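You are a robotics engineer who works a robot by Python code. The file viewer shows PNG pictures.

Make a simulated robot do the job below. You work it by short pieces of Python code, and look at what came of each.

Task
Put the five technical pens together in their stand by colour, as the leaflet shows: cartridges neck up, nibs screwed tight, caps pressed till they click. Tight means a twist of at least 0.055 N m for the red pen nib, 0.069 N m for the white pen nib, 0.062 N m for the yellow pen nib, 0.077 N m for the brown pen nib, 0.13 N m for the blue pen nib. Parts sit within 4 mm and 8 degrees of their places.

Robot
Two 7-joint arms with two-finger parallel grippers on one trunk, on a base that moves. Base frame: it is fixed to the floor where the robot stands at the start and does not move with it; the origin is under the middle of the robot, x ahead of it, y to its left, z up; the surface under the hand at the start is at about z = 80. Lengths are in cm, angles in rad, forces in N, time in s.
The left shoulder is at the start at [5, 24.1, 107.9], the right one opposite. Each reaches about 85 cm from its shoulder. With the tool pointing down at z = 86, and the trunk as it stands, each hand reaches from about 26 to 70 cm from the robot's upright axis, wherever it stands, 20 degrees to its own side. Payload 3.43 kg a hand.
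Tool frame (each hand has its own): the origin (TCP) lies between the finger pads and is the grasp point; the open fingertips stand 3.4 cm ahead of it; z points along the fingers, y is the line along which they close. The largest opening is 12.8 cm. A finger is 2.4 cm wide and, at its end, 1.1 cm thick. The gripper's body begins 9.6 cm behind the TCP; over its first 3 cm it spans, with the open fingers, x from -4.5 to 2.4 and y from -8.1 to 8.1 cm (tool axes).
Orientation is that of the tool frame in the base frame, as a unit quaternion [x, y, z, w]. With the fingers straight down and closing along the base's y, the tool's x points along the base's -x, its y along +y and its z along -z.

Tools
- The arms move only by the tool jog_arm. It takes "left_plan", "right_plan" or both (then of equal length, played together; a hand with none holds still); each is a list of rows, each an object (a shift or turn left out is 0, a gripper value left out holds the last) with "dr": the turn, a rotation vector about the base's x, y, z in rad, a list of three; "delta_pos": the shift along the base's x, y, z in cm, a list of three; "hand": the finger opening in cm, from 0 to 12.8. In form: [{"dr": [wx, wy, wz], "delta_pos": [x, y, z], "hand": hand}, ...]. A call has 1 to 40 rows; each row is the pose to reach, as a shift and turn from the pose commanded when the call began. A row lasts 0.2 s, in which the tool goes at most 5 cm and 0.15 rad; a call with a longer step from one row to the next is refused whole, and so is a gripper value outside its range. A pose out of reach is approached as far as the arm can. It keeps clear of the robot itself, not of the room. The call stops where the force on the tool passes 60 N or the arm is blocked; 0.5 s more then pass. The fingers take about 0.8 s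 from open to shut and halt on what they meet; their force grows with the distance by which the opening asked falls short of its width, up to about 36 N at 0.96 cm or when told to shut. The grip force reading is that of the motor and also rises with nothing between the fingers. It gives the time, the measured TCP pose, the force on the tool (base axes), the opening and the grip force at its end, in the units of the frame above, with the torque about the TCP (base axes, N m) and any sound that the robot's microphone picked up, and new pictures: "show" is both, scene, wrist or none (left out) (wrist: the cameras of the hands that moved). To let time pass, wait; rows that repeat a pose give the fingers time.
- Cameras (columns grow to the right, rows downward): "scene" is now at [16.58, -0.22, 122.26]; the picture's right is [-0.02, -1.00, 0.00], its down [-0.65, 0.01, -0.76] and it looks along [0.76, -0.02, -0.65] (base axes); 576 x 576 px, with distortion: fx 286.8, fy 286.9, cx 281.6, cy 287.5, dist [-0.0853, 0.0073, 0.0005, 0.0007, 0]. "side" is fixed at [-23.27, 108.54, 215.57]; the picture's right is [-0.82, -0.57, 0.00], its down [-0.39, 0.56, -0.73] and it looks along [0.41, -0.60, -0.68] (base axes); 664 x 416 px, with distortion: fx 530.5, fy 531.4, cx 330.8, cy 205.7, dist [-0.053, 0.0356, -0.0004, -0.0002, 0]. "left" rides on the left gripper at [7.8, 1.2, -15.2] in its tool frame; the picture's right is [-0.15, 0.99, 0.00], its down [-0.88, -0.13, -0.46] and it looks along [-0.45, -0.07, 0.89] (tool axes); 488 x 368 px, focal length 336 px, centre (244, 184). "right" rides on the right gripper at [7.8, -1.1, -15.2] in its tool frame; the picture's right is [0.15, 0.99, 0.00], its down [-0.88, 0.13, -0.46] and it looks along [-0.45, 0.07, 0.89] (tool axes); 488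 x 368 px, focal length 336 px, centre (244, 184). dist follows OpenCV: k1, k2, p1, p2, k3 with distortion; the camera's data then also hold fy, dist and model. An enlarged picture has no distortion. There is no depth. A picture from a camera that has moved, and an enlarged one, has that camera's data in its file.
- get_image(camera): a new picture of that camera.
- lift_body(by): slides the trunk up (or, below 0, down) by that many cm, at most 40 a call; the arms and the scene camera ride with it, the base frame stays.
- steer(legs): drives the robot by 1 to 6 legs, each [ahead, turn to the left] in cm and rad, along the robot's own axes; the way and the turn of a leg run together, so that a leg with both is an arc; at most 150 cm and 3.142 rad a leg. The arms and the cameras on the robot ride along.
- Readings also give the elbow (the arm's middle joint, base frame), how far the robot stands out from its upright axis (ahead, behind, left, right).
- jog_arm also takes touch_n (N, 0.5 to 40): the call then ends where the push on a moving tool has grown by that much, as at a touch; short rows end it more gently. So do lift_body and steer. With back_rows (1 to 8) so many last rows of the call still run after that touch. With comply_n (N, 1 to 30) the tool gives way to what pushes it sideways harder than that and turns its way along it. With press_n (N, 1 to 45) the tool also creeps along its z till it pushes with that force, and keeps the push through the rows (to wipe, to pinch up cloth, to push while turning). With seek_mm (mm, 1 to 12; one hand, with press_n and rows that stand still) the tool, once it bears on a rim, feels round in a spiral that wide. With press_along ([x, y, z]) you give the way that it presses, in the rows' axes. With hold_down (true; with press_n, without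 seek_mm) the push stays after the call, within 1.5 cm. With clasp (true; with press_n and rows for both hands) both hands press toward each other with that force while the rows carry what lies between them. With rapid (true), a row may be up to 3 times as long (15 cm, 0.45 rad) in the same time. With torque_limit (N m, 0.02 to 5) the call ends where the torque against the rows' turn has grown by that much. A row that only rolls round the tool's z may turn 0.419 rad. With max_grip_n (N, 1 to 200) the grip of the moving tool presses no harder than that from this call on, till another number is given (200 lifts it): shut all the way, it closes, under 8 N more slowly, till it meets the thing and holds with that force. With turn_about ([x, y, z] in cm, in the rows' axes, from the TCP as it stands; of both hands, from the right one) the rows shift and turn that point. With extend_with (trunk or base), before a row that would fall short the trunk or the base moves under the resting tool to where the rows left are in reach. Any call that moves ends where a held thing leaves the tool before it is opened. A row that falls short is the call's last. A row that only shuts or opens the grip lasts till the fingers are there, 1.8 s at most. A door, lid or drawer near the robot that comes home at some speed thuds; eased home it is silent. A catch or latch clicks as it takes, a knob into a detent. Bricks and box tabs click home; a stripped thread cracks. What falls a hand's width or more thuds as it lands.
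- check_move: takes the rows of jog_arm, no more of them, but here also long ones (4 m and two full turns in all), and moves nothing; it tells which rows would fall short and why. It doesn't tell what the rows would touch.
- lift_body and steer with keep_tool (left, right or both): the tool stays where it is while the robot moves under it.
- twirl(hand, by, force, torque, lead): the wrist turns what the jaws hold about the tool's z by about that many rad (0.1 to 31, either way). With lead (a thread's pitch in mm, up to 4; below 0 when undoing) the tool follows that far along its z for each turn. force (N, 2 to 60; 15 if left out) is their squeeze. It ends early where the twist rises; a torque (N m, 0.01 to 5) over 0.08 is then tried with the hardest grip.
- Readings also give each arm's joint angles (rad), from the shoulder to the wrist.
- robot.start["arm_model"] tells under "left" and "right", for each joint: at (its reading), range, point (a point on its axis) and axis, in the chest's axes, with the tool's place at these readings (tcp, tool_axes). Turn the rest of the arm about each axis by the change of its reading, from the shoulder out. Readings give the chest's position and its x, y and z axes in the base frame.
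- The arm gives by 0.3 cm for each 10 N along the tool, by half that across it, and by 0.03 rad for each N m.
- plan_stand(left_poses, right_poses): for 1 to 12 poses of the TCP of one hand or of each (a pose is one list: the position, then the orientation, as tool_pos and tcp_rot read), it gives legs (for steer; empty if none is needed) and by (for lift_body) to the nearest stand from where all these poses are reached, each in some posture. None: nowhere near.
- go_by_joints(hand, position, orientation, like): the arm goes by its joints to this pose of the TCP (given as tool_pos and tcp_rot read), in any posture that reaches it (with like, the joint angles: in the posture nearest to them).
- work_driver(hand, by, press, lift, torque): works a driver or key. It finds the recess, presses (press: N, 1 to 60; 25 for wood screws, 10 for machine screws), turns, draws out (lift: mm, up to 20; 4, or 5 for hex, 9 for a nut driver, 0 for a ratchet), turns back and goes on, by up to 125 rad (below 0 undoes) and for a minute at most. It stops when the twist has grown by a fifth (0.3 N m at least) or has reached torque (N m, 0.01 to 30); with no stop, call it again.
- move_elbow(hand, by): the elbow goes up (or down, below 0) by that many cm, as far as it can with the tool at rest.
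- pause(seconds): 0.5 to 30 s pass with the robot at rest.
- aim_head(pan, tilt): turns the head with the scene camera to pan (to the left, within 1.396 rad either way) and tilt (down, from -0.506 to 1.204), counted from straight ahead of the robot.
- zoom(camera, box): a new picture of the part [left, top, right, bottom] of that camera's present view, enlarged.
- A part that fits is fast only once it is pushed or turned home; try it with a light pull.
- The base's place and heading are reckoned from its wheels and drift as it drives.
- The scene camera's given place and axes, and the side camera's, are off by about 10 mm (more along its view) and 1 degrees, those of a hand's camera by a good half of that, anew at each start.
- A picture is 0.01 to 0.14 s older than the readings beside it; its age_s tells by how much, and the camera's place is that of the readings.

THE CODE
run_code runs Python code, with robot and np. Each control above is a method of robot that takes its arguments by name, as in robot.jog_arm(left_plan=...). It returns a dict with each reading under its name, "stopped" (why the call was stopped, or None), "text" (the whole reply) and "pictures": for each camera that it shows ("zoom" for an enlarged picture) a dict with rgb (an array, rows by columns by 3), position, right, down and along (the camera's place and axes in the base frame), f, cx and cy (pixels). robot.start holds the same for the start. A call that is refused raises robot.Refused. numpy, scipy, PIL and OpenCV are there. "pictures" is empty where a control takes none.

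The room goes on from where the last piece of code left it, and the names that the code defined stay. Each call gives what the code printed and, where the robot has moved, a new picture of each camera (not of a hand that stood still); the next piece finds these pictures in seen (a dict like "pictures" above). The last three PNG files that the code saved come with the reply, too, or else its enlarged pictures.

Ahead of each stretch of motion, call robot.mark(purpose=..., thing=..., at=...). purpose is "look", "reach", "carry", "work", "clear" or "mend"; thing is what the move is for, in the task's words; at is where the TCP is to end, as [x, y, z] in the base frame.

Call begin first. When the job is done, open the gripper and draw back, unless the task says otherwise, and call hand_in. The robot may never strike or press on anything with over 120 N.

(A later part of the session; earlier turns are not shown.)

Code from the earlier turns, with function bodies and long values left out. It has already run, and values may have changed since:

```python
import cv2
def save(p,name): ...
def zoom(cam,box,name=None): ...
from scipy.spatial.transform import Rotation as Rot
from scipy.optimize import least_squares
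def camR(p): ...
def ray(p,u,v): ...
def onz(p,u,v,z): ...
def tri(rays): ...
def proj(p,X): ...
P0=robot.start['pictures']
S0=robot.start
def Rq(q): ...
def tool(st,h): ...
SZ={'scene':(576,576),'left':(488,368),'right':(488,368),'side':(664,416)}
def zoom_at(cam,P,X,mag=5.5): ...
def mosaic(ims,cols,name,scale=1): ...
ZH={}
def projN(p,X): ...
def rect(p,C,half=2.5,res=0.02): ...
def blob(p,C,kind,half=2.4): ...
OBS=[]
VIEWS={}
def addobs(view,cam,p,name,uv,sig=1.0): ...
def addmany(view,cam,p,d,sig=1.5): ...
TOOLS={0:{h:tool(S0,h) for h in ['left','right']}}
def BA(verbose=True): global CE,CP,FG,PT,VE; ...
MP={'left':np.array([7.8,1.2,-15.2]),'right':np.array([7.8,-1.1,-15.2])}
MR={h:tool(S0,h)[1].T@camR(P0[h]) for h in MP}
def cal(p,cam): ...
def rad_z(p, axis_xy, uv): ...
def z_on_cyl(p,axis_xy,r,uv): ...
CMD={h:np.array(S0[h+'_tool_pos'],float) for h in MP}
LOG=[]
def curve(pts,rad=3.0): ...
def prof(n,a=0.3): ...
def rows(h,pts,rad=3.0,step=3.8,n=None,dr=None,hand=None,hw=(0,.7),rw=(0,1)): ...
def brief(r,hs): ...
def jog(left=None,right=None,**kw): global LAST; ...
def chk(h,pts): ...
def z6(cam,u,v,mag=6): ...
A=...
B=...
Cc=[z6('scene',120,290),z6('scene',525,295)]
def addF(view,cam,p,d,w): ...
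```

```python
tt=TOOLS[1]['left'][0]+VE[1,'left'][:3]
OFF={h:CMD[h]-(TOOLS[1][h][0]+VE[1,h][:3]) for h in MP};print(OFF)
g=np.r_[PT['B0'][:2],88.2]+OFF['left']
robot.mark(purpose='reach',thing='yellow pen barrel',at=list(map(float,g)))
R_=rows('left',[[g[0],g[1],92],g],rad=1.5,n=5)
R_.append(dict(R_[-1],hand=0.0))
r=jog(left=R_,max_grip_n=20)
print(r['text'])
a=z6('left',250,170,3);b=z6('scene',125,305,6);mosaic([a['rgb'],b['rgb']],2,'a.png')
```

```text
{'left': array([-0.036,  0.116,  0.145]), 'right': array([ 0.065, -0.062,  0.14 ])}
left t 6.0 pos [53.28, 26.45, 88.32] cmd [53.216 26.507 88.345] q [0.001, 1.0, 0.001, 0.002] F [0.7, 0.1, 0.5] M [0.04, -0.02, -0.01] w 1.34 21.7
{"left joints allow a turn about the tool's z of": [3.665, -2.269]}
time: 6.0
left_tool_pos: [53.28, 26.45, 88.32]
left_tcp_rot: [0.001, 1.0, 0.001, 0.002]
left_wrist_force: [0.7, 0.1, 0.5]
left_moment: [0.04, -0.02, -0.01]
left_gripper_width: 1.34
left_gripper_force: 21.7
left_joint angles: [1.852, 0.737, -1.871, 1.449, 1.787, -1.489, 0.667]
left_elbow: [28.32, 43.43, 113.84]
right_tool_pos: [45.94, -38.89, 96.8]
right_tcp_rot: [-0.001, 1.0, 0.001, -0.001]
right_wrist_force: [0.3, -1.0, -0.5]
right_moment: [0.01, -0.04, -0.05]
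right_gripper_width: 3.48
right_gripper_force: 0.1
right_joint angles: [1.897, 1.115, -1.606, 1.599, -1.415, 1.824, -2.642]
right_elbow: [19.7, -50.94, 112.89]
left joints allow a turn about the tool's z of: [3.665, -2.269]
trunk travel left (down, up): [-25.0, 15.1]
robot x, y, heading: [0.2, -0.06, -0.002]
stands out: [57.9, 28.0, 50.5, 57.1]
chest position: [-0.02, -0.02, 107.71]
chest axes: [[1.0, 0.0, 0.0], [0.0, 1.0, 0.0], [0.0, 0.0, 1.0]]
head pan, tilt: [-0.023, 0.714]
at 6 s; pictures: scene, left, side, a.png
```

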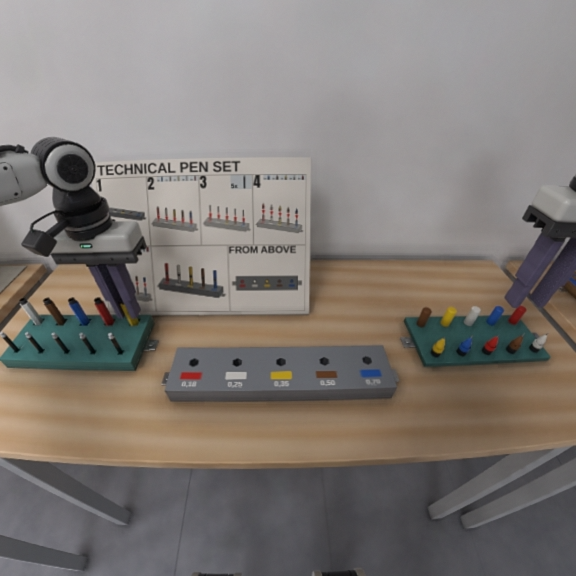

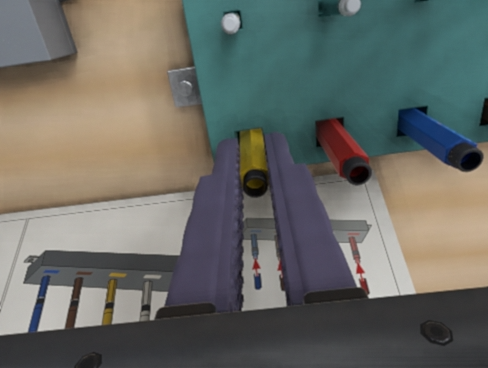

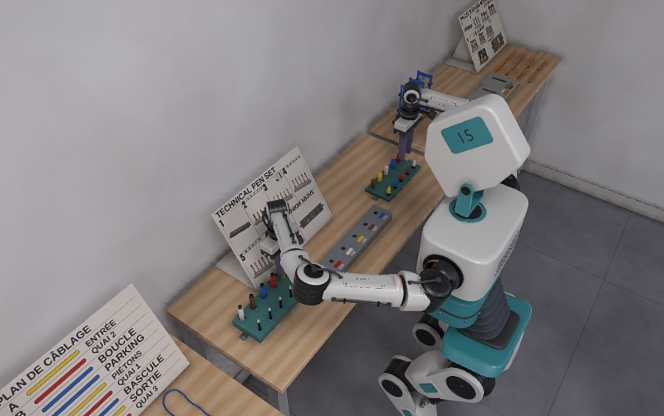

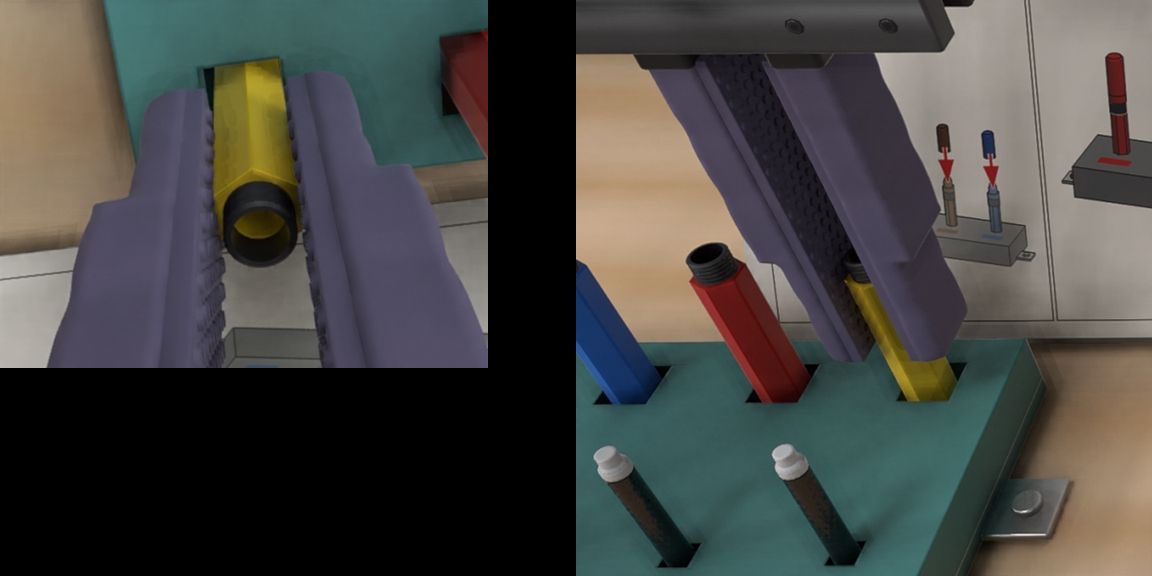

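```python
TOOLS[2]={h:tool(LAST,h) for h in MP}
A2=[z6('left',255,160,5),z6('left',360,160,5),z6('left',440,150,5),z6('left',205,55,4)]
mosaic([q['rgb'] for q in A2],2,'a.png')
hv=np.r_[PT['H2'][:2],92.5]+OFF['left']
robot.mark(purpose='carry',thing='yellow pen barrel',at=[float(hv[0]),float(hv[1]),88.4])
c=CMD['left'].copy()
r=jog(left=rows('left',[[c[0],c[1],95.5],[hv[0],hv[1],95.5],hv],rad=[3.8,3],n=16))
TOOLS[3]={h:tool(LAST,h) for h in MP}
A3=[z6('left',250,120,3),z6('left',248,105,6)];b=z6('scene',281,345,6);mosaic([A3[0]['rgb'],A3[1]['rgb'],b['rgb']],3,'b.png')
```

```text
left t 9.5 pos [43.6, -1.13, 92.59] cmd [43.565 -1.005 92.645] q [0.001, 1.0, 0.001, 0.002] F [-0.6, -0.5, -0.5] M [0.02, -0.03, -0.01] w 1.33 21.2
{"left joints allow a turn about the tool's z of": [4.363, -2.094]}
at 10 s; pictures: scene, left, side, a.png, b.png
```

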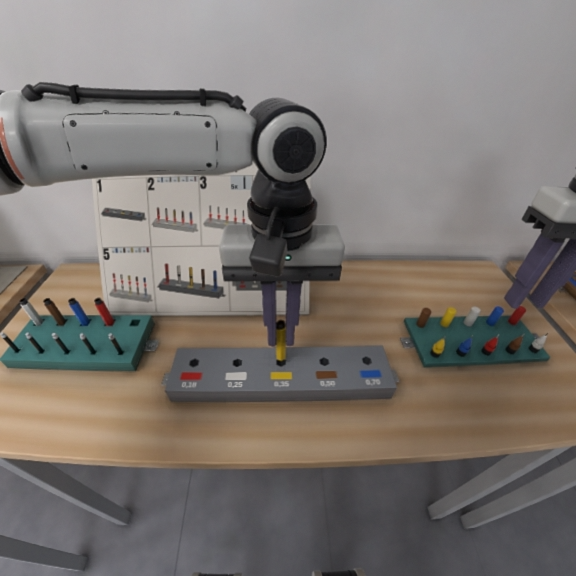

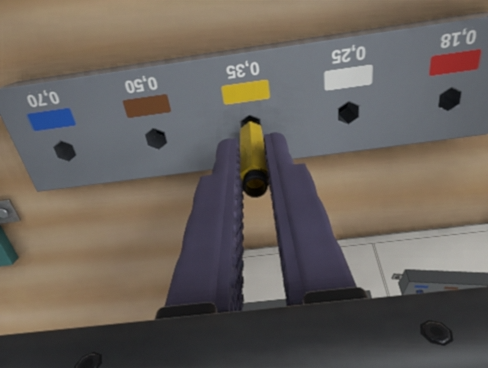

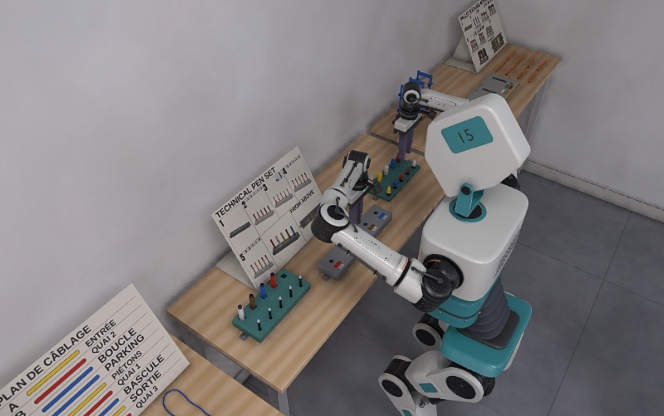

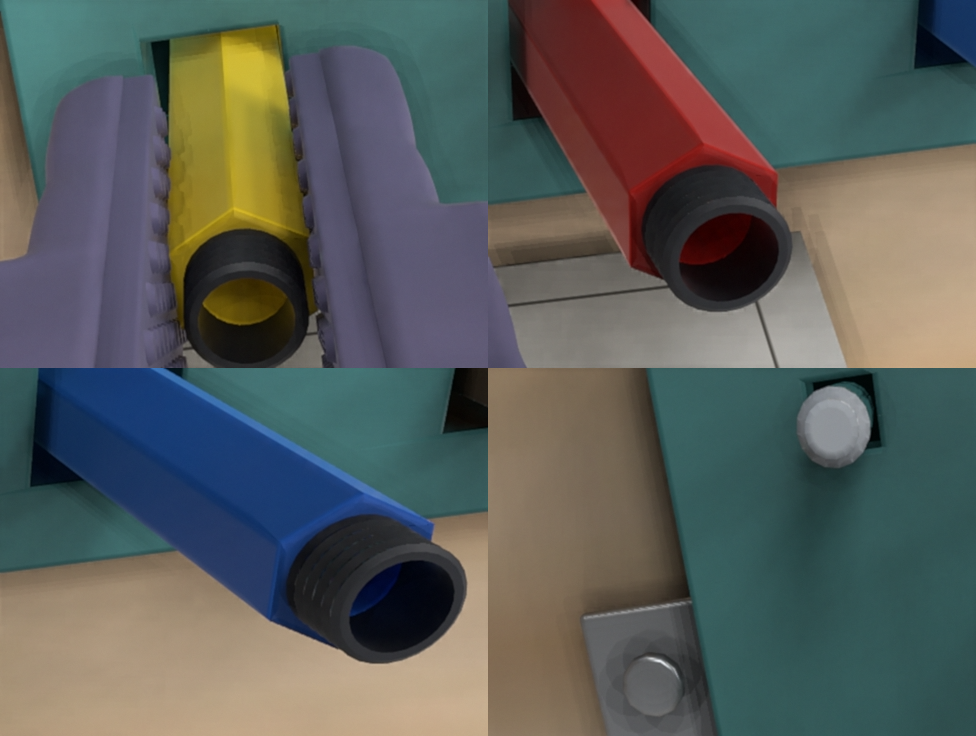

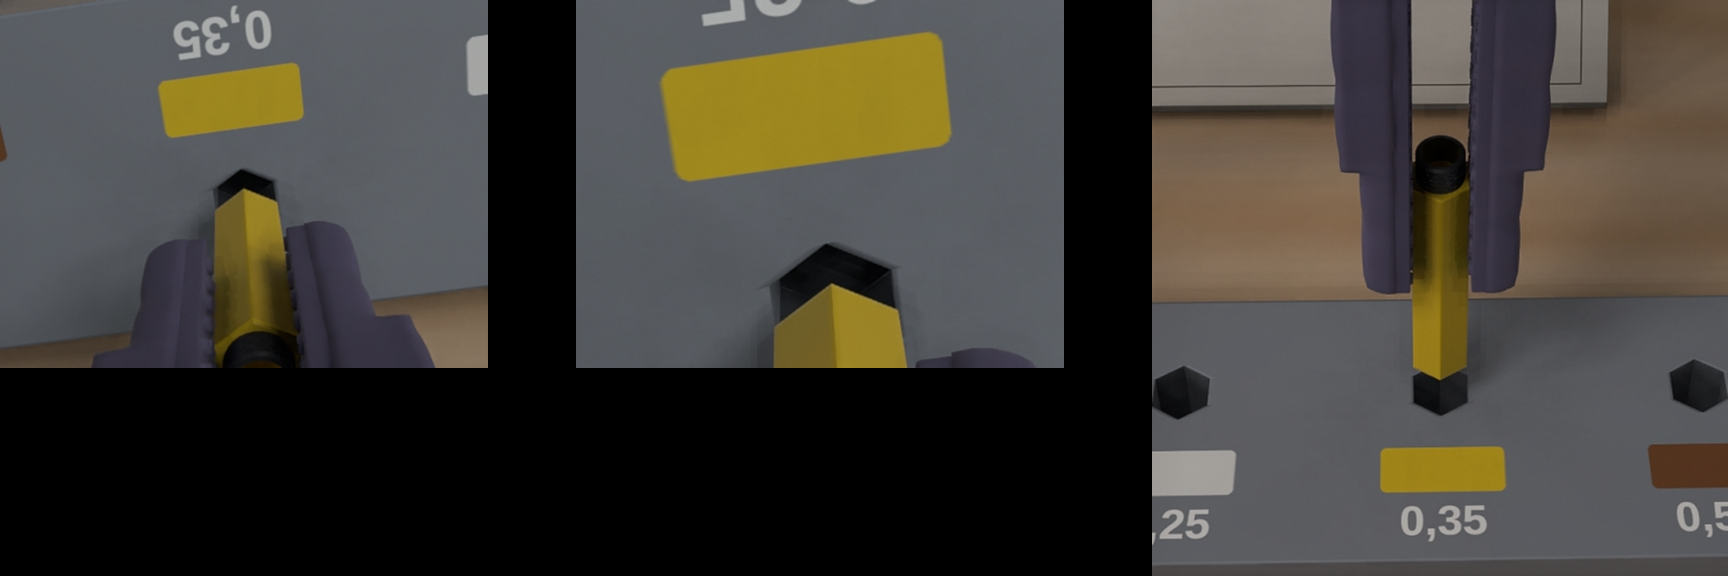

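```python
addmany(2,'left',A2[1],dict(B1=(240,253)));addmany(2,'left',A2[2],dict(B2=(404,235)));addmany(2,'left',A2[3],dict(C0=(343,62),SL=(164,317)))
addF(2,'left',A2[0],{'l-+':(152,76),'l++':(290,56)},1.36)
def auto_stand(view,cam,holes,labels):
    P=cal(robot.get_image(camera=cam)['pictures'][cam],cam)
    for i in range(5):
        u,v=proj(P,PT[f'L{i}']);W,H=SZ[cam]
        if not(30<u<W-30 and 15<v<H-15): continue
        if i in labels:
            p=zoom_at(cam,P,PT[f'L{i}'],3.5 if cam!='scene' else 6);pc=cal(p,cam)
            c,a,m,im=blob(pc,PT[f'L{i}'],'col')
            ok=abs(a-4.17)<0.2;print(cam,'L',i,c-PT[f'L{i}'],round(a,2),ok)
            if ok: addobs(view,cam,p,f'L{i}',projN(pc,c),0.7)
        if i in holes:
            p=zoom_at(cam,P,PT[f'H{i}'],4 if cam!='scene' else 6);pc=cal(p,cam)
            c,a,m,im=blob(pc,PT[f'H{i}'],'dark',1.6)
            ok=abs(a-1.93)<0.15;print(cam,'H',i,c-PT[f'H{i}'],round(a,2),ok)
            if ok: addobs(view,cam,p,f'H{i}',projN(pc,c),0.7)
    return P
auto_stand(3,'left',[0,1,3,4],range(5));auto_stand(3,'scene',[0,1,3,4],range(5))
print(b['position'],b['along'])
```

```text
left L 0 [ 0.103  0.001 -0.   ] 4.11 True
left H 0 [ 0.094 -0.001  0.   ] 1.92 True
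left L 1 [0.101 0.034 0.   ] 4.14 True
left H 1 [ 0.092  0.043 -0.   ] 1.93 True
left L 2 [ 0.109  0.081 -0.   ] 4.13 True
left L 3 [0.108 0.116 0.   ] 4.11 True
left H 3 [ 0.096  0.121 -0.   ] 1.9 True
left L 4 [0.115 0.154 0.   ] 4.11 True
left H 4 [ 0.109  0.148 -0.   ] 1.9 True
scene L 0 [-0.016 -0.004 -0.   ] 4.13 True
scene H 0 [-0.02  -0.005  0.   ] 1.92 True
scene L 1 [-0.013 -0.009  0.   ] 4.2 True
scene H 1 [-0.018 -0.006 -0.   ] 1.94 True
scene L 2 [-0.001 -0.004 -0.   ] 4.19 True
scene L 3 [-0.  0.  0.] 4.16 True
scene H 3 [-0.004  0.002 -0.   ] 1.93 True
scene L 4 [ 0.005 -0.004  0.   ] 4.13 True
scene H 4 [ 0.005 -0.001 -0.   ] 1.92 True
[ 16.58  -0.22 122.29] [ 0.756 -0.017 -0.655]
at 10 s; pictures: 112_zoom.png, 113_zoom.png, 114_zoom.png
```

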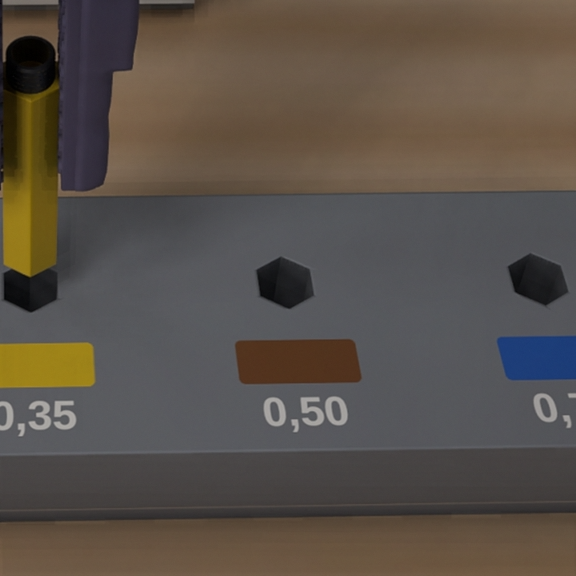

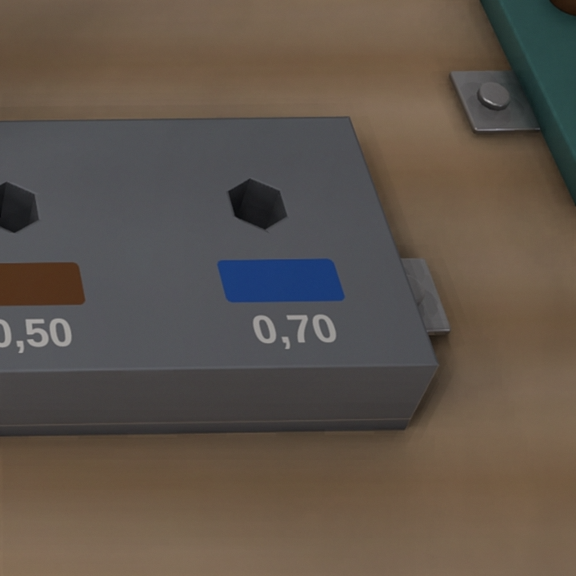

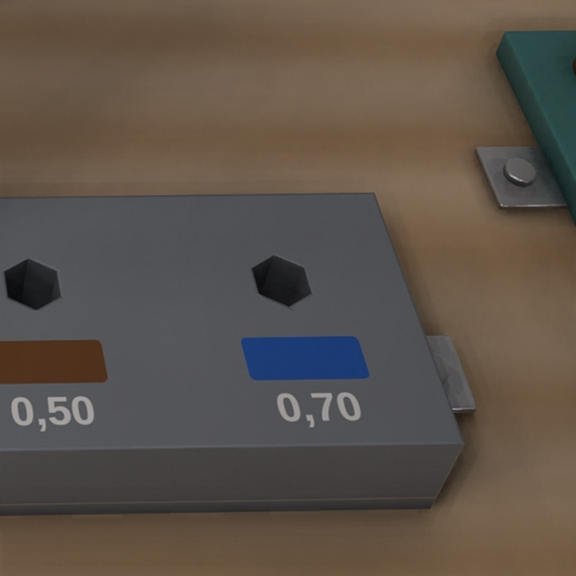

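```python
VIEWS[1,'scene']=dict(pos=np.array(Cc[0]['position'],float),R=camR(Cc[0]))
addmany(3,'left',A3[1],dict(v3n=(257,284),v3m=(199,326),v3p=(322,310)))
addmany(3,'scene',b,dict(v3n=(289,380),v3m=(315,368),v3p=(262,368)),1.0)
addF(3,'scene',b,{'l++':(1410-1152,293),'l-+':(1472-1152,292)},1.35)
addF(3,'left',A3[0],{'l-+':(205,239),'l++':(287,227)},1.35)
BA(False)
for c in CE: print(c,CE[c][:3],np.degrees(CE[c][3:]))
print(FG)
for k in VE: print(k,VE[k][:3],np.degrees(VE[k][3:]))
for n in ['H0','H1','H2','H3','H4','B1','B2','B3','B4','C0','v3n','v3m','v3p']: print(n,PT[n])
v=np.array([PT[n] for n in('v3n','v3m','v3p')]);ctr=v[1]+v[2]-v[0]
print('centre',ctr,'AF',np.linalg.norm(v[1]-v[2]),'tool',TOOLS[3]['left'][0]+VE[3,'left'][:3])
mid=(v[1]+v[2])/2;R0=np.linalg.norm(v[1]-v[2])/np.sqrt(3);print('centre2',(mid+[R0/2,0,0])*2/3+(v[0]+[R0,0,0])/3)
```

```text
scene [ 0.108 -0.316  0.013] [-0.037  0.287 -0.204]
side [-0.285 -0.366  0.225] [ 0.363 -0.238  0.12 ]
left [-0.606 -0.131  1.075] [-0.062  0.269 -0.423]
right [ 0.126 -0.622  1.173] [-0.341  0.649 -0.214]
[0.096 3.353 1.176]
(0, 'left') [ 0.     0.039 -0.028] [ 0.019 -0.014  0.056]
(0, 'right') [-0.026  0.038  0.007] [-0.008 -0.05   0.009]
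(1, 'left') [ 0.004 -0.016 -0.047] [-0.04   0.063  0.   ]
(1, 'right') [ 0.058 -0.005  0.028] [ 0.122 -0.032 -0.033]
(2, 'left') [ 0.042  0.02  -0.062] [-0.02  -0.101 -0.   ]
(3, 'left') [-0.096 -0.08   0.11 ] [0.084 0.037 0.007]
H0 [43.708 12.958 83.246]
H1 [43.674  5.929 83.246]
H2 [43.642 -1.099 83.245]
H3 [43.613 -8.124 83.246]
H4 [ 43.58  -15.149  83.246]
B1 [53.252 31.38  88.494]
B2 [53.283 36.427 88.495]
B3 [53.271 41.349 88.49 ]
B4 [53.324 46.398 88.5  ]
C0 [46.23  26.403 87.313]
v3n [42.857 -1.069 84.784]
v3m [43.278 -1.785 84.694]
v3p [43.274 -0.377 84.744]
centre [43.694 -1.094 84.654] AF 1.40904184082175 tool [43.504 -1.21  92.7  ]
centre2 [43.679 -1.077 84.741]
at 10 s; pictures: none, as the robot has not moved
```

```python
X,e=tri([ray(cal(b,'scene'),288,153),(CP[3,'left'][0],CP[3,'left'][1]@(camR(A2[0]).T@ray(A2[0],247,320)[1]))]);print('top',X,e)
def down(h,dxy,dz,step=0.5,first=0.5,extra=None):
    n=int(np.ceil(dz/step));R=[]
    for k in range(1,n+1):
        z=dz*k/n;w=min(1,z/first)
        R.append({'delta_pos':[float(dxy[0]*w),float(dxy[1]*w),float(-z)]})
    return R
c3=CMD['left'].copy()
r=jog(left=down('left',(-0.04,-0.02),4.6),touch_n=4)
a=z6('left',250,140,3);b=z6('scene',281,345,6);mosaic([a['rgb'],b['rgb']],2,'b.png')
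```

```text
top [43.7   -1.065 92.673] [0.002860792764408683, 0.0028607927644082975]
left t 11.9 pos [43.35, -1.03, 89.15] cmd [43.35 -1.03 89.15] q [0.001, 1.0, -0.001, 0.003] F [0.6, -0.2, 0.1] M [-0.02, -0.11, 0.0] w 1.33 21.0
STOPPED stopped in row 9 (left hand): the force on the tool changed by as much as was asked; the commanded pose now lies on the row's line, as far along as the tool got
{"left joints allow a turn about the tool's z of": [4.363, -1.745], 'stopped in row 9 (left hand)': "the force on the tool changed by as much as was asked; the commanded pose now lies on the row's line, as far along as the tool got"}
at 12 s; pictures: scene, left, side, b.png
```

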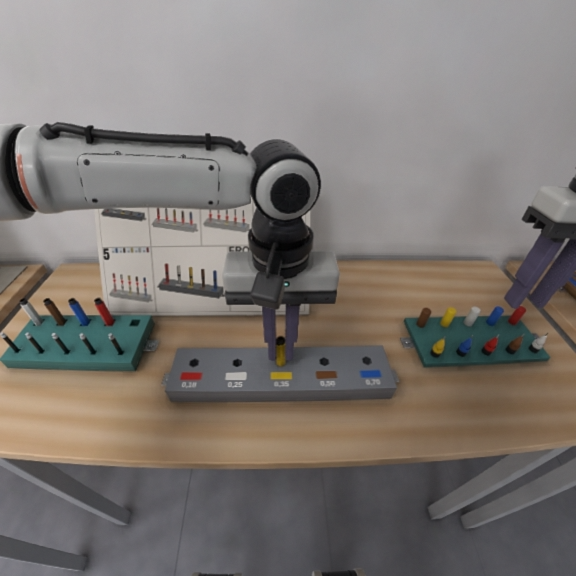

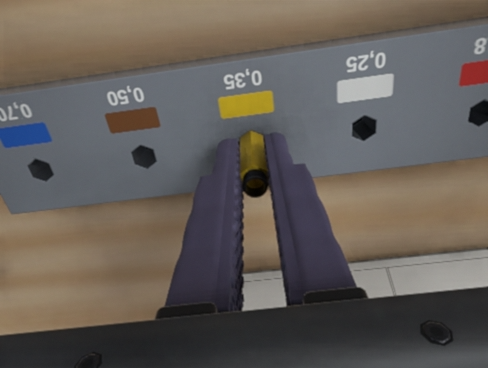

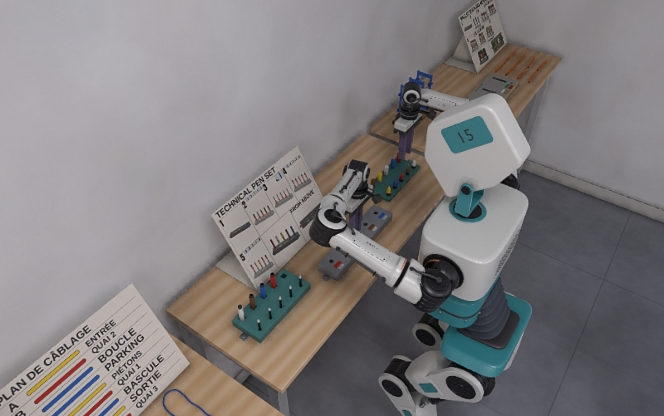

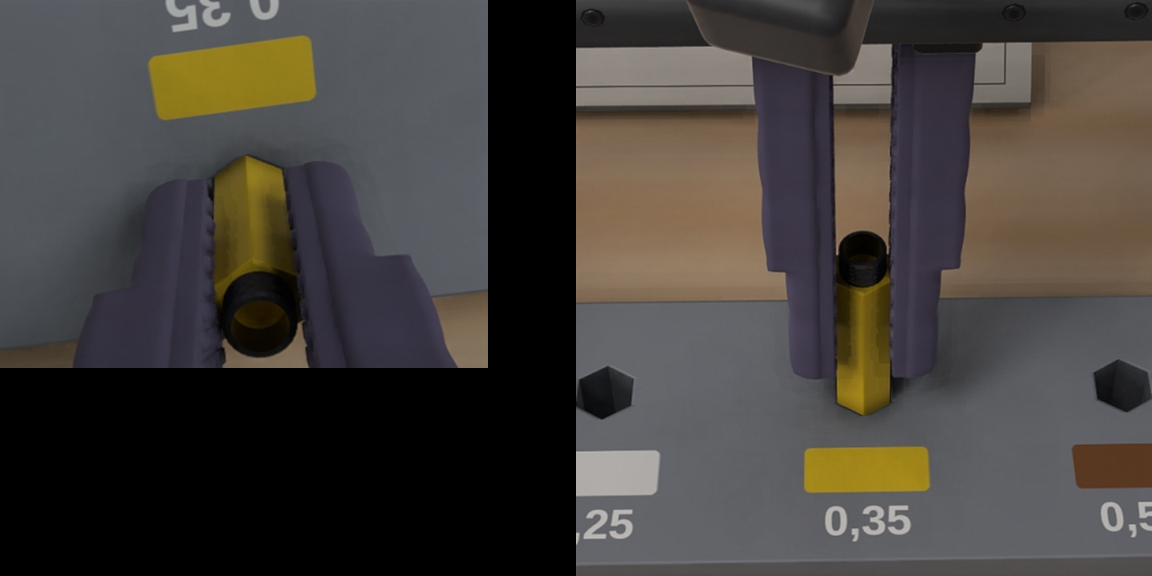

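```python
def locate(cam,labels=range(5),holes=(),verbose=False):
    """true shift of the hand (and its camera) against its readings, from the stand's labels and holes"""
    P=cal(robot.get_image(camera=cam)['pictures'][cam],cam);W,H=SZ[cam];O=[]
    for nm,ii,kind,area,half,mag in(('L',labels,'col',4.15,2.4,3.2),('H',holes,'dark',1.92,1.6,4)):
        for i in ii:
            X=PT[f'{nm}{i}'];u,v=proj(P,X)
            if not(25<u<W-25 and 12<v<H-12): continue
            pc=cal(zoom_at(cam,P,X,mag),cam)
            try: c,a,m,im=blob(pc,X,kind,half)
            except Exception as e: continue
            if abs(a/area-1)<0.05 and np.linalg.norm(c-X)<0.8: O.append((X,ray(pc,*projN(pc,c))[1],nm+str(i)))
    o=P['position'];t=np.array(LAST[cam+'_tool_pos'],float)
    def res(x):
        Q=Rot.from_rotvec(x[3:]).as_matrix();oo=t+x[:3]+Q@(o-t);r=[]
        for X,d,n in O:
            dd=Q@d;r+=list(((oo+dd*(X[2]-oo[2])/dd[2])-X)[:2]/0.008)
        return np.r_[r,x[:3]/0.12,x[3:]/0.002]
    s=least_squares(res,np.zeros(6));x=s.x
    if verbose: print([q[2] for q in O],'shift',x[:3],np.degrees(x[3:]),'res',np.abs(s.fun[:-6]).max()*0.008 if O else None)
    Q=Rot.from_rotvec(x[3:]).as_matrix()
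    def fix(p):
        q=cal(p,cam);q['position']=t+x[:3]+Q@(q['position']-t)
        for k in('right','down','along'): q[k]=Q@q[k]
        return q
    Rt=Q@camR(robot.get_image(camera=cam)['pictures'][cam])@MR[cam].T
    return t+x[:3],Rt,fix
t,Rt,fix=locate('left',holes=(0,1,3,4),verbose=True);print(t,Rt)
r=robot.pause(seconds=0.5) if False else None
save(np.zeros((8,8,3),np.uint8),'z.png')
```

```text
['L1', 'L2', 'L3', 'H1', 'H3', 'H4'] shift [ 0.064 -0.085 -0.163] [-0.02   0.002  0.048] res 0.00258032382334461
[43.414 -1.115 88.987] [[-1.     0.004  0.007]
 [ 0.004  1.    -0.004]
 [-0.007 -0.004 -1.   ]]
at 12 s; pictures: z.png
```

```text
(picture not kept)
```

```python
for cam,i,top,bot in[('right',4,(212,307),(203,261)),('left',0,(254,279),(251,238)),('left',1,(260,274),(255,232))]:
    pc=cal(ZH[cam,i],cam);X=onz(pc,*top,83.25);print(cam,X,rad_z(pc,X,bot))
for v in range(4):
    V=VIEWS[v,'left'];Rt=V['R']@MR['left'].T;print(v,V['pos']-Rt@MP['left'],TOOLS[v]['left'][0],Rt[:,2],TOOLS[v]['left'][1][:,2])
print(tri([ray(cal(b,'scene'),287,248),ray(fix(a),260,322)]))
```

```text
right [ 44.421 -15.187  83.25 ] (0.009, 80.47)
left [44.534 12.857 83.25 ] (0.054, 80.4)
left [44.518  5.858 83.25 ] (0.353, 80.68)
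0 [ 35.229  12.315 113.23 ] [ 35.21  12.35 113.25] [ 0.001 -0.    -1.   ] [ 0.  0. -1.]
1 [53.361 26.175 93.95 ] [53.38 26.14 93.93] [ 0.003  0.002 -1.   ] [ 0.004  0.002 -1.   ]
2 [53.1   26.497 88.306] [53.28 26.45 88.32] [ 0.001  0.002 -1.   ] [ 0.004  0.002 -1.   ]
3 [43.639 -0.992 92.396] [43.6  -1.13 92.59] [ 0.002  0.001 -1.   ] [ 0.004  0.002 -1.   ]
(array([43.461, -1.038, 89.463]), [0.021092191143018985, 0.02109219114301983])
at 12 s; pictures: none, as the robot has not moved
```

```python
def camtool(p,cam):
    Rt=camR(p)@MR[cam].T;return np.array(p['position'],float)-Rt@MP[cam],Rt
def solve_pose(cam,p0,O,verbose=False,sig=0.008):
    P=cal(p0,cam);o=P['position'];t,R0=camtool(p0,cam)
    def res(x):
        Q=Rot.from_rotvec(x[3:]).as_matrix();oo=t+x[:3]+Q@(o-t);r=[]
        for X,d,n in O:
            dd=Q@d;r+=list(((oo+dd*(X[2]-oo[2])/dd[2])-X)[:2]/sig)
        return np.r_[r,x[:3]/0.12,x[3:]/0.002]
    s=least_squares(res,np.zeros(6));x=s.x
    if verbose: print([q[2] for q in O],'shift',x[:3],np.degrees(x[3:]),'res',round(np.abs(s.fun[:-6]).max()*sig,3) if O else None)
    Q=Rot.from_rotvec(x[3:]).as_matrix()
    def fix(p):
        q=cal(p,cam);q['position']=t+x[:3]+Q@(q['position']-t)
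        for k in('right','down','along'): q[k]=Q@q[k]
        return q
    return t+x[:3],Q@R0,fix
def locate(cam,labels=range(5),holes=(),verbose=True):
    p0=robot.get_image(camera=cam)['pictures'][cam];P=cal(p0,cam);W,H=SZ[cam];O=[]
    for nm,ii,kind,area,half,mag in(('L',labels,'col',4.15,2.4,3.2),('H',holes,'dark',1.92,1.6,4)):
        for i in ii:
            X=PT[f'{nm}{i}'];u,v=proj(P,X)
            if not(25<u<W-25 and 12<v<H-12): continue
            pc=cal(zoom_at(cam,P,X,mag),cam)
            try: c,a,m,im=blob(pc,X,kind,half)
            except Exception as e: continue
            if abs(a/area-1)<0.06 and np.linalg.norm(c-X)<0.8: O.append((X,ray(pc,*projN(pc,c))[1],nm+str(i)))
    return solve_pose(cam,p0,O,verbose)
t,Rt,fix=locate('left',holes=(0,1,3,4));print(t,Rt[:,2])
T3=camtool(A3[0],'left')[0]+VE[3,'left'][:3];R3=Rot.from_rotvec(VE[3,'left'][3:]).as_matrix()@camtool(A3[0],'left')[1]
foot=R3.T@(np.array([43.68,-1.08,84.74])-T3);print('T3',T3,R3[:,2],'foot in tool',foot,'foot now',t+Rt@foot)
a=z6('left',255,180,6);b=z6('scene',281,345,12);mosaic([a['rgb'],b['rgb']],2,'b.png')
```

```text
['L1', 'L2', 'L3', 'H1', 'H3', 'H4'] shift [ 0.065 -0.086 -0.163] [-0.02   0.001  0.048] res 0.003
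[43.504 -1.034 89.043] [ 0.007 -0.004 -1.   ]
T3 [43.543 -1.072 92.506] [ 0.001  0.002 -1.   ] foot in tool [-0.126 -0.024  7.766] foot now [43.682 -1.086 81.278]
at 12 s; pictures: b.png
```

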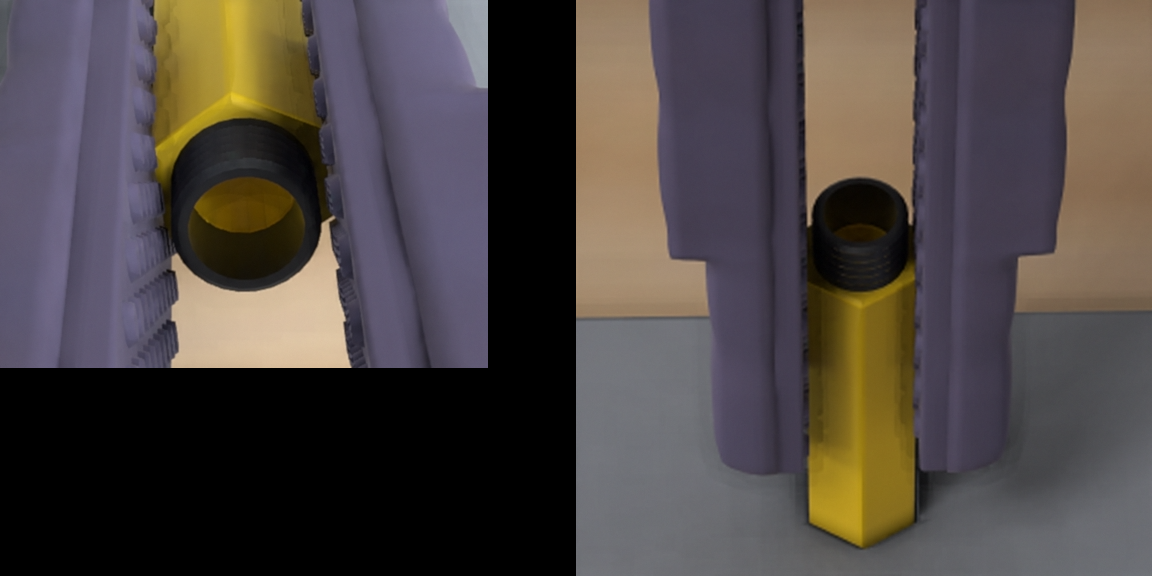

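```python
r=jog(left=down('left',(0.06,-0.02),1.1,step=0.25),touch_n=8)
t,Rt,fix=locate('left',holes=(0,1,3,4));print(t,Rt[:,2],'foot',t+Rt@foot)
a=z6('left',255,180,6);b=z6('scene',281,345,12);mosaic([a['rgb'],b['rgb']],2,'b.png')
```

```text
left t 13.2 pos [43.69, -1.1, 88.37] cmd [43.41 -1.05 88.05] q [0.001, 1.0, -0.002, 0.0] F [-0.8, 0.6, 5.0] M [0.03, 0.05, 0.02] w 1.33 21.0
{"left joints allow a turn about the tool's z of": [4.363, -1.745]}
['L1', 'L2', 'L3', 'H1', 'H3', 'H4'] shift [-0.034  0.076 -0.091] [0.037 0.011 0.02 ] res 0.003
[43.551 -1.04  88.205] [ 0.001 -0.004 -1.   ] foot [43.685 -1.094 80.439]
at 13 s; pictures: scene, left, side, b.png
```

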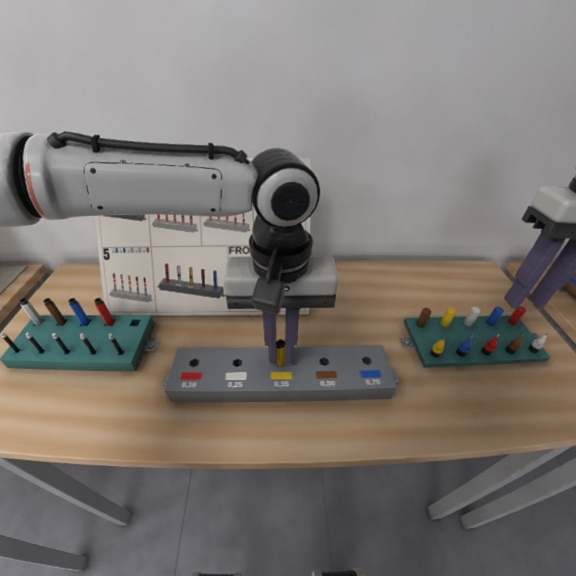

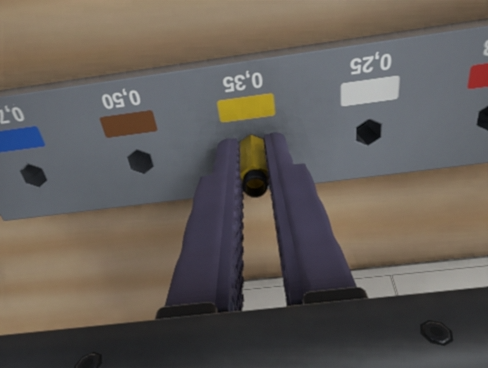

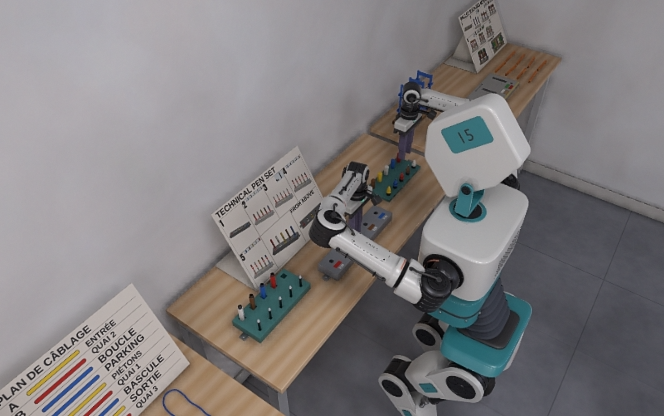

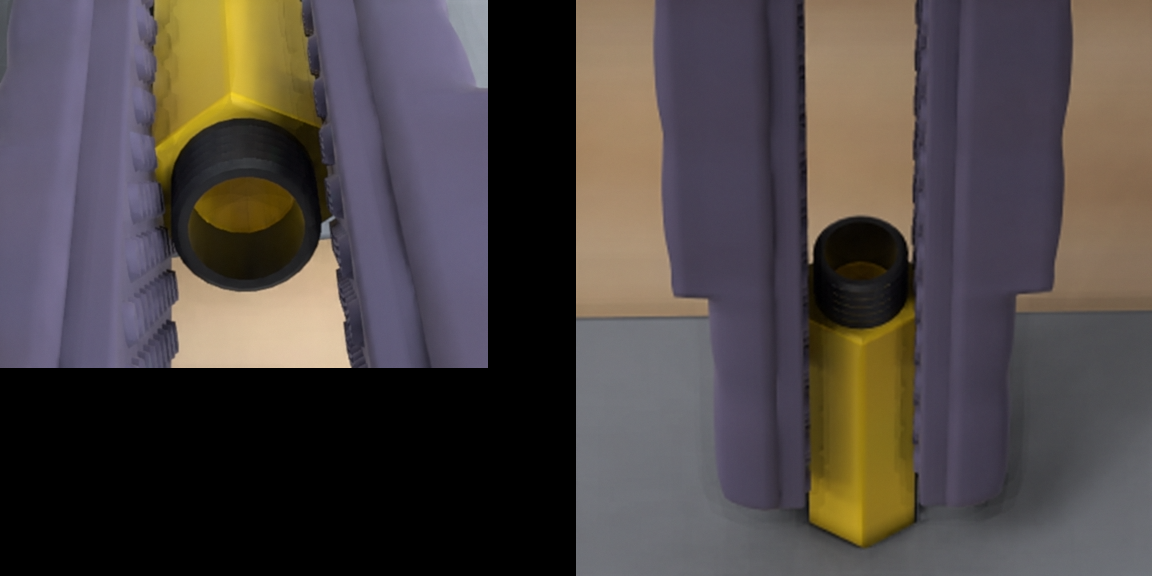

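```python
CMD['left']=np.array([43.585,-1.045,88.05]);OFF['left']=np.array([0.03,0.04,0.11])
def jog(left=None,right=None,quiet=False,**kw):
    global LAST
    a={}
    if left is not None: a['left_plan']=left
    if right is not None: a['right_plan']=right
    r=robot.jog_arm(**a,**kw);hs=[]
    for h,pl in(('left',left),('right',right)):
        if pl is None: continue
        hs.append(h);m=np.array(r[h+'_tool_pos'],float)
        pts=CMD[h]+np.array([[0,0,0]]+[q.get('delta_pos',[0,0,0]) for q in pl],float)
        if 'press_n' in kw or 'comply_n' in kw: CMD[h]=m
        elif r['stopped']:
            D=np.concatenate([np.linspace(p,q,50) for p,q in zip(pts[:-1],pts[1:])]);CMD[h]=D[np.argmin(np.linalg.norm(D-m,axis=1))]
        else: CMD[h]=pts[-1]
    LAST=r;LOG.append((r,{h:CMD[h].copy() for h in CMD}))
    if not quiet: brief(r,hs)
    return r
def brief(r,hs):
    for h in hs:
        print(h,'t',r['time'],'pos',r[h+'_tool_pos'],'cmd',CMD[h],'q',r[h+'_tcp_rot'],'F',r[h+'_wrist_force'],'M',r[h+'_moment'],'w',r[h+'_gripper_width'],r[h+'_gripper_force'])
    if r['stopped']: print('STOPPED',r['stopped'][:110])
    ex={k:v for k,v in r.items() if k not in S0 and 'joints allow' not in k and not k.startswith('stopped in')}
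    if ex: print(ex)
def fl(v): return [round(float(x),2) for x in v]
def release(h,thing,w):
    robot.mark(purpose='clear',thing=thing,at=fl(CMD[h]))
    return jog(**{h:[{'hand':w}]},quiet=True)
def fetch(h,thing,g,ztop,grip,w=None,rad=(3.5,3.5),dr=None):
    c=CMD[h].copy();robot.mark(purpose='reach',thing=thing,at=fl(g))
    R_=rows(h,[[c[0],c[1],ztop],[g[0],g[1],ztop],g],rad=list(rad),hand=w,hw=(0.25,0.7),dr=dr,rw=(0.15,0.85))
    R_.append(dict(R_[-1],hand=0.0))
    return jog(**{h:R_},max_grip_n=grip)
release('left','yellow pen barrel',3.2)
fetch('left','red pen barrel',np.r_[PT['B1'][:2]-[0.03,0],88.2]+OFF['left'],96,20)
a=z6('left',255,160,4);b=z6('scene',281,345,8);mosaic([a['rgb'],b['rgb']],2,'b.png')
```

```text
left t 19.8 pos [53.23, 31.38, 88.19] cmd [53.252 31.42  88.31 ] q [-0.002, 1.0, -0.002, 0.001] F [0.1, 0.3, -0.6] M [0.02, -0.02, 0.03] w 1.33 21.3
at 20 s; pictures: scene, left, side, b.png
```

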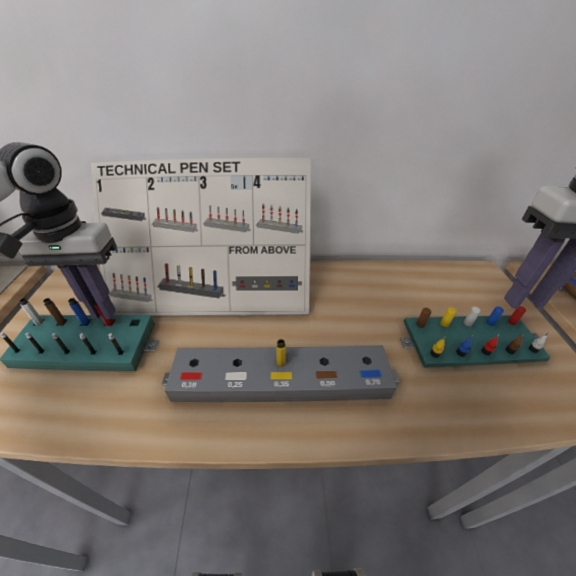

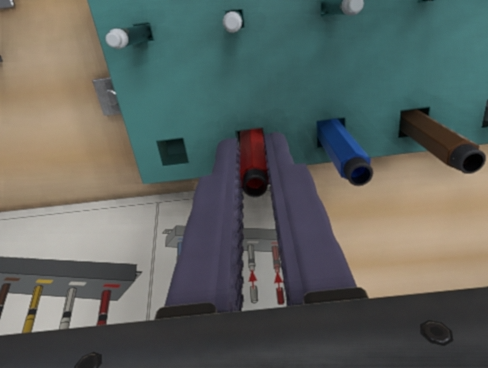

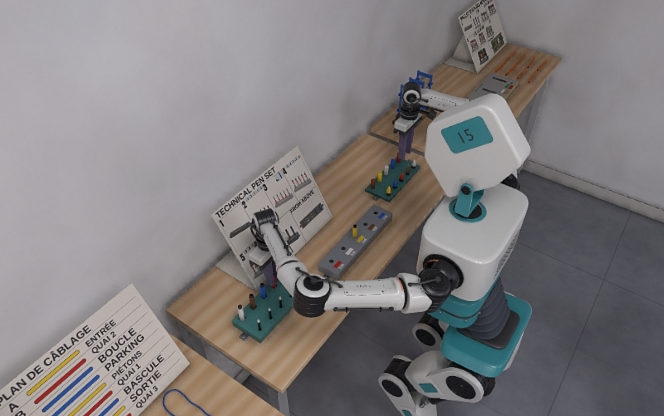

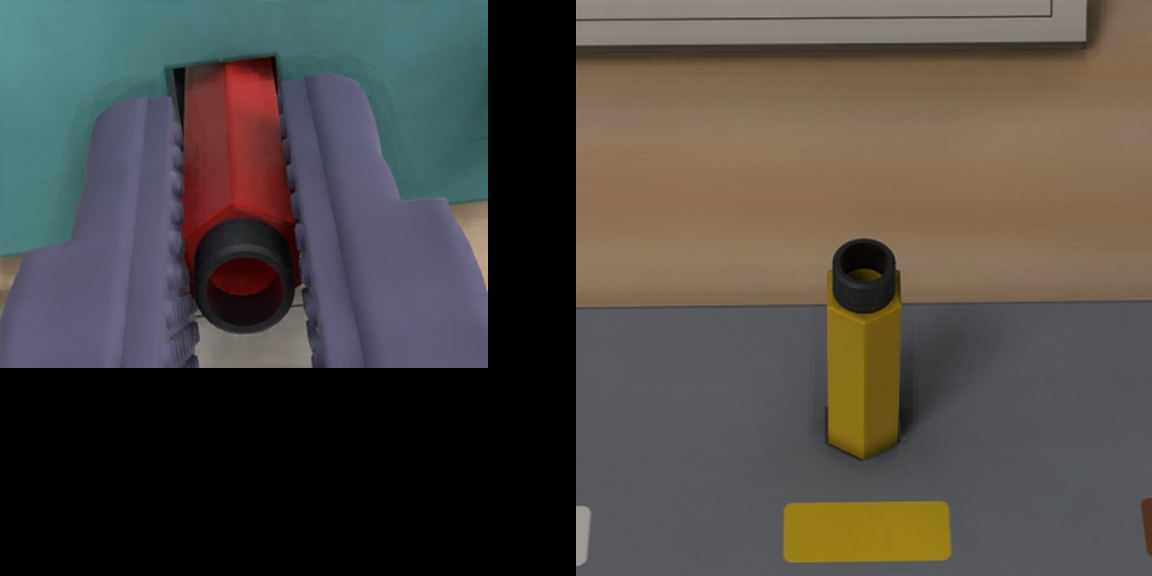

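```python
def carry(h,thing,hv,ztop,zend,rad=(4,4),dr=None):
    c=CMD[h].copy();robot.mark(purpose='carry',thing=thing,at=fl([hv[0],hv[1],zend]))
    return jog(**{h:rows(h,[[c[0],c[1],ztop],[hv[0],hv[1],ztop],hv],rad=list(rad),dr=dr,rw=(0.15,0.85))})
def look_barrel(i,free):
    global t,Rt,fix,a,b
    t,Rt,fix=locate('left',holes=free);print('tool',t,Rt[:,2],'cmd-true',CMD['left']-t)
    a=z6('left',251,125,8);b=zoom_at('scene',cal(robot.get_image(camera='scene')['pictures']['scene'],'scene'),PT[f'H{i}']+[0,0,1.5],12)
    ims=[]
    for q,pc in((a,fix(a)),(b,cal(b,'scene'))):
        im=q['rgb'].copy()
        for k in range(6):
            ang=k*np.pi/3;X=t+Rt@(foot+0.81*np.array([np.cos(ang),np.sin(ang),0]))
            if k in(0,1,5):
                uv=proj(pc,X);cv2.circle(im,tuple(np.round(uv*16).astype(int)),32,(0,255,0),-1,cv2.LINE_AA,4);print(k,uv,end=' ')
        print();ims.append(im)
    mosaic(ims,2,'b.png');print('foot',t+Rt@foot,'hole',PT[f'H{i}'])
carry('left','red pen barrel',np.r_[PT['H0'][:2]-[0.08,0],92.4]+OFF['left'],97,88.3)
look_barrel(0,(1,3,4))
```

```text
left t 22.6 pos [43.76, 12.94, 92.47] cmd [43.658 12.998 92.51 ] q [-0.003, 1.0, -0.002, 0.0] F [-0.1, -0.5, 0.9] M [0.05, 0.0, 0.02] w 1.32 21.2
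['L0', 'L1', 'L2', 'H1'] shift [0.067 0.077 0.09 ] [-0.028 -0.002  0.078] res 0.002
tool [43.83  13.026 92.404] [-0.001 -0.004 -1.   ] cmd-true [-0.173 -0.029  0.106]
0 [234.811 157.716] 1 [322.905 192.592] 5 [159.425 214.638] 
0 [283.407 324.603] 1 [237.73  300.512] 5 [341.685 298.085] 
foot [43.945 12.971 84.638] hole [43.708 12.958 83.246]
at 23 s; pictures: scene, left, side, b.png
```

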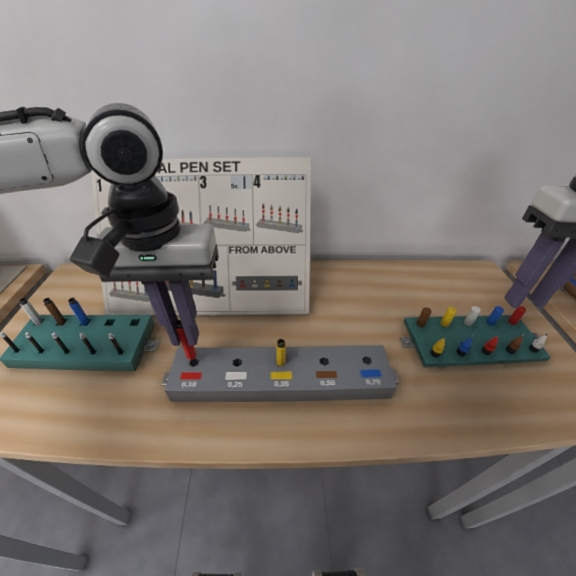

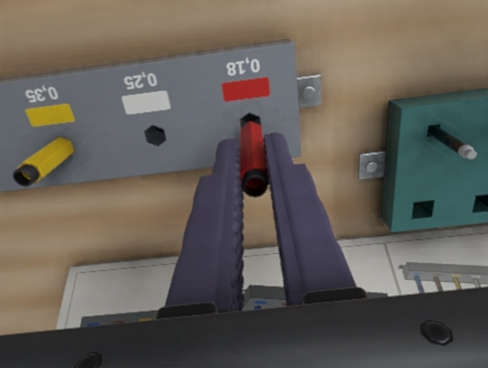

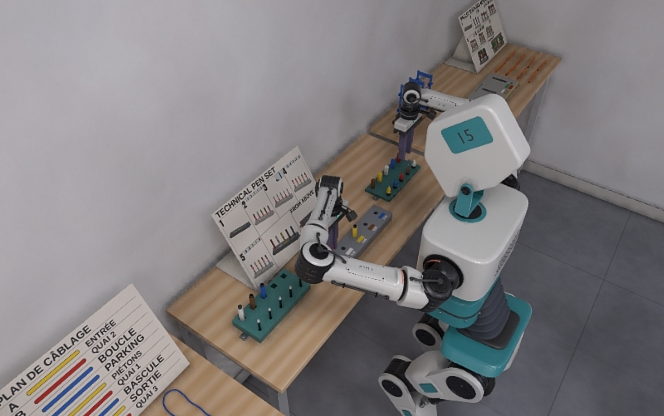

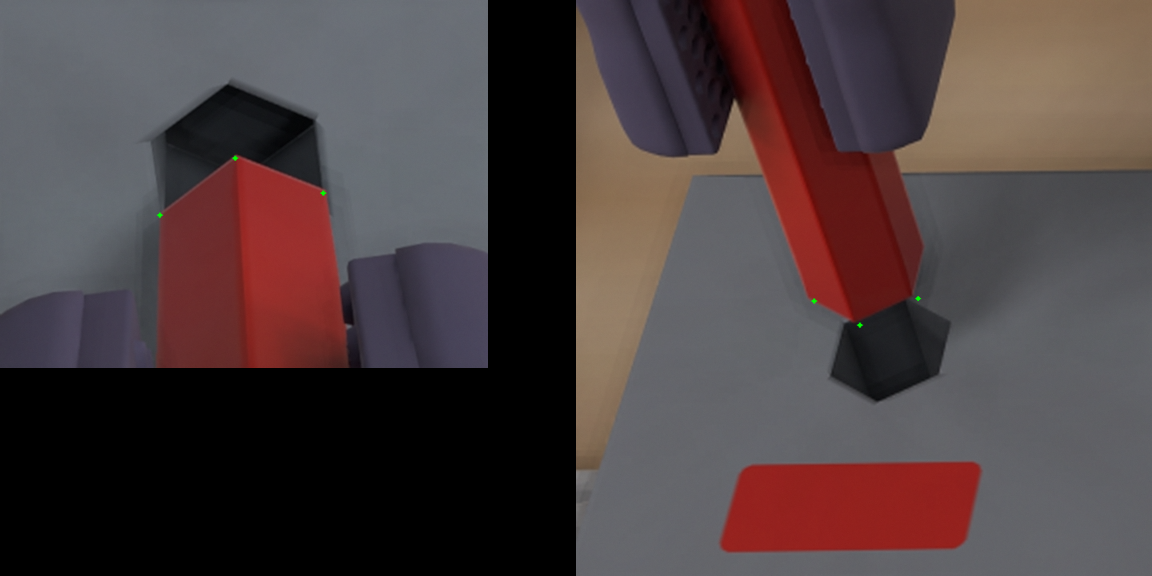

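```python
r=jog(left=down('left',(-0.18,-0.02),1.2,step=0.4,first=0.8))
look_barrel(0,(1,3,4))
```

```text
left t 23.6 pos [43.5, 12.99, 91.35] cmd [43.478 12.978 91.31 ] q [-0.002, 1.0, -0.002, 0.001] F [-0.1, 0.1, -0.2] M [0.02, 0.03, 0.02] w 1.32 20.5
['L0', 'L1', 'L2', 'H1'] shift [0.009 0.062 0.002] [-0.016  0.013  0.042] res 0.003
tool [43.592 13.063 91.31 ] [ 0.    -0.003 -1.   ] cmd-true [-0.114 -0.086 -0.   ]
0 [234.811 157.716] 1 [322.905 192.592] 5 [159.425 214.638] 
0 [292.144 385.888] 1 [246.97  361.585] 5 [349.685 359.308] 
foot [43.72  13.018 83.544] hole [43.708 12.958 83.246]
at 24 s; pictures: scene, left, side, b.png
```

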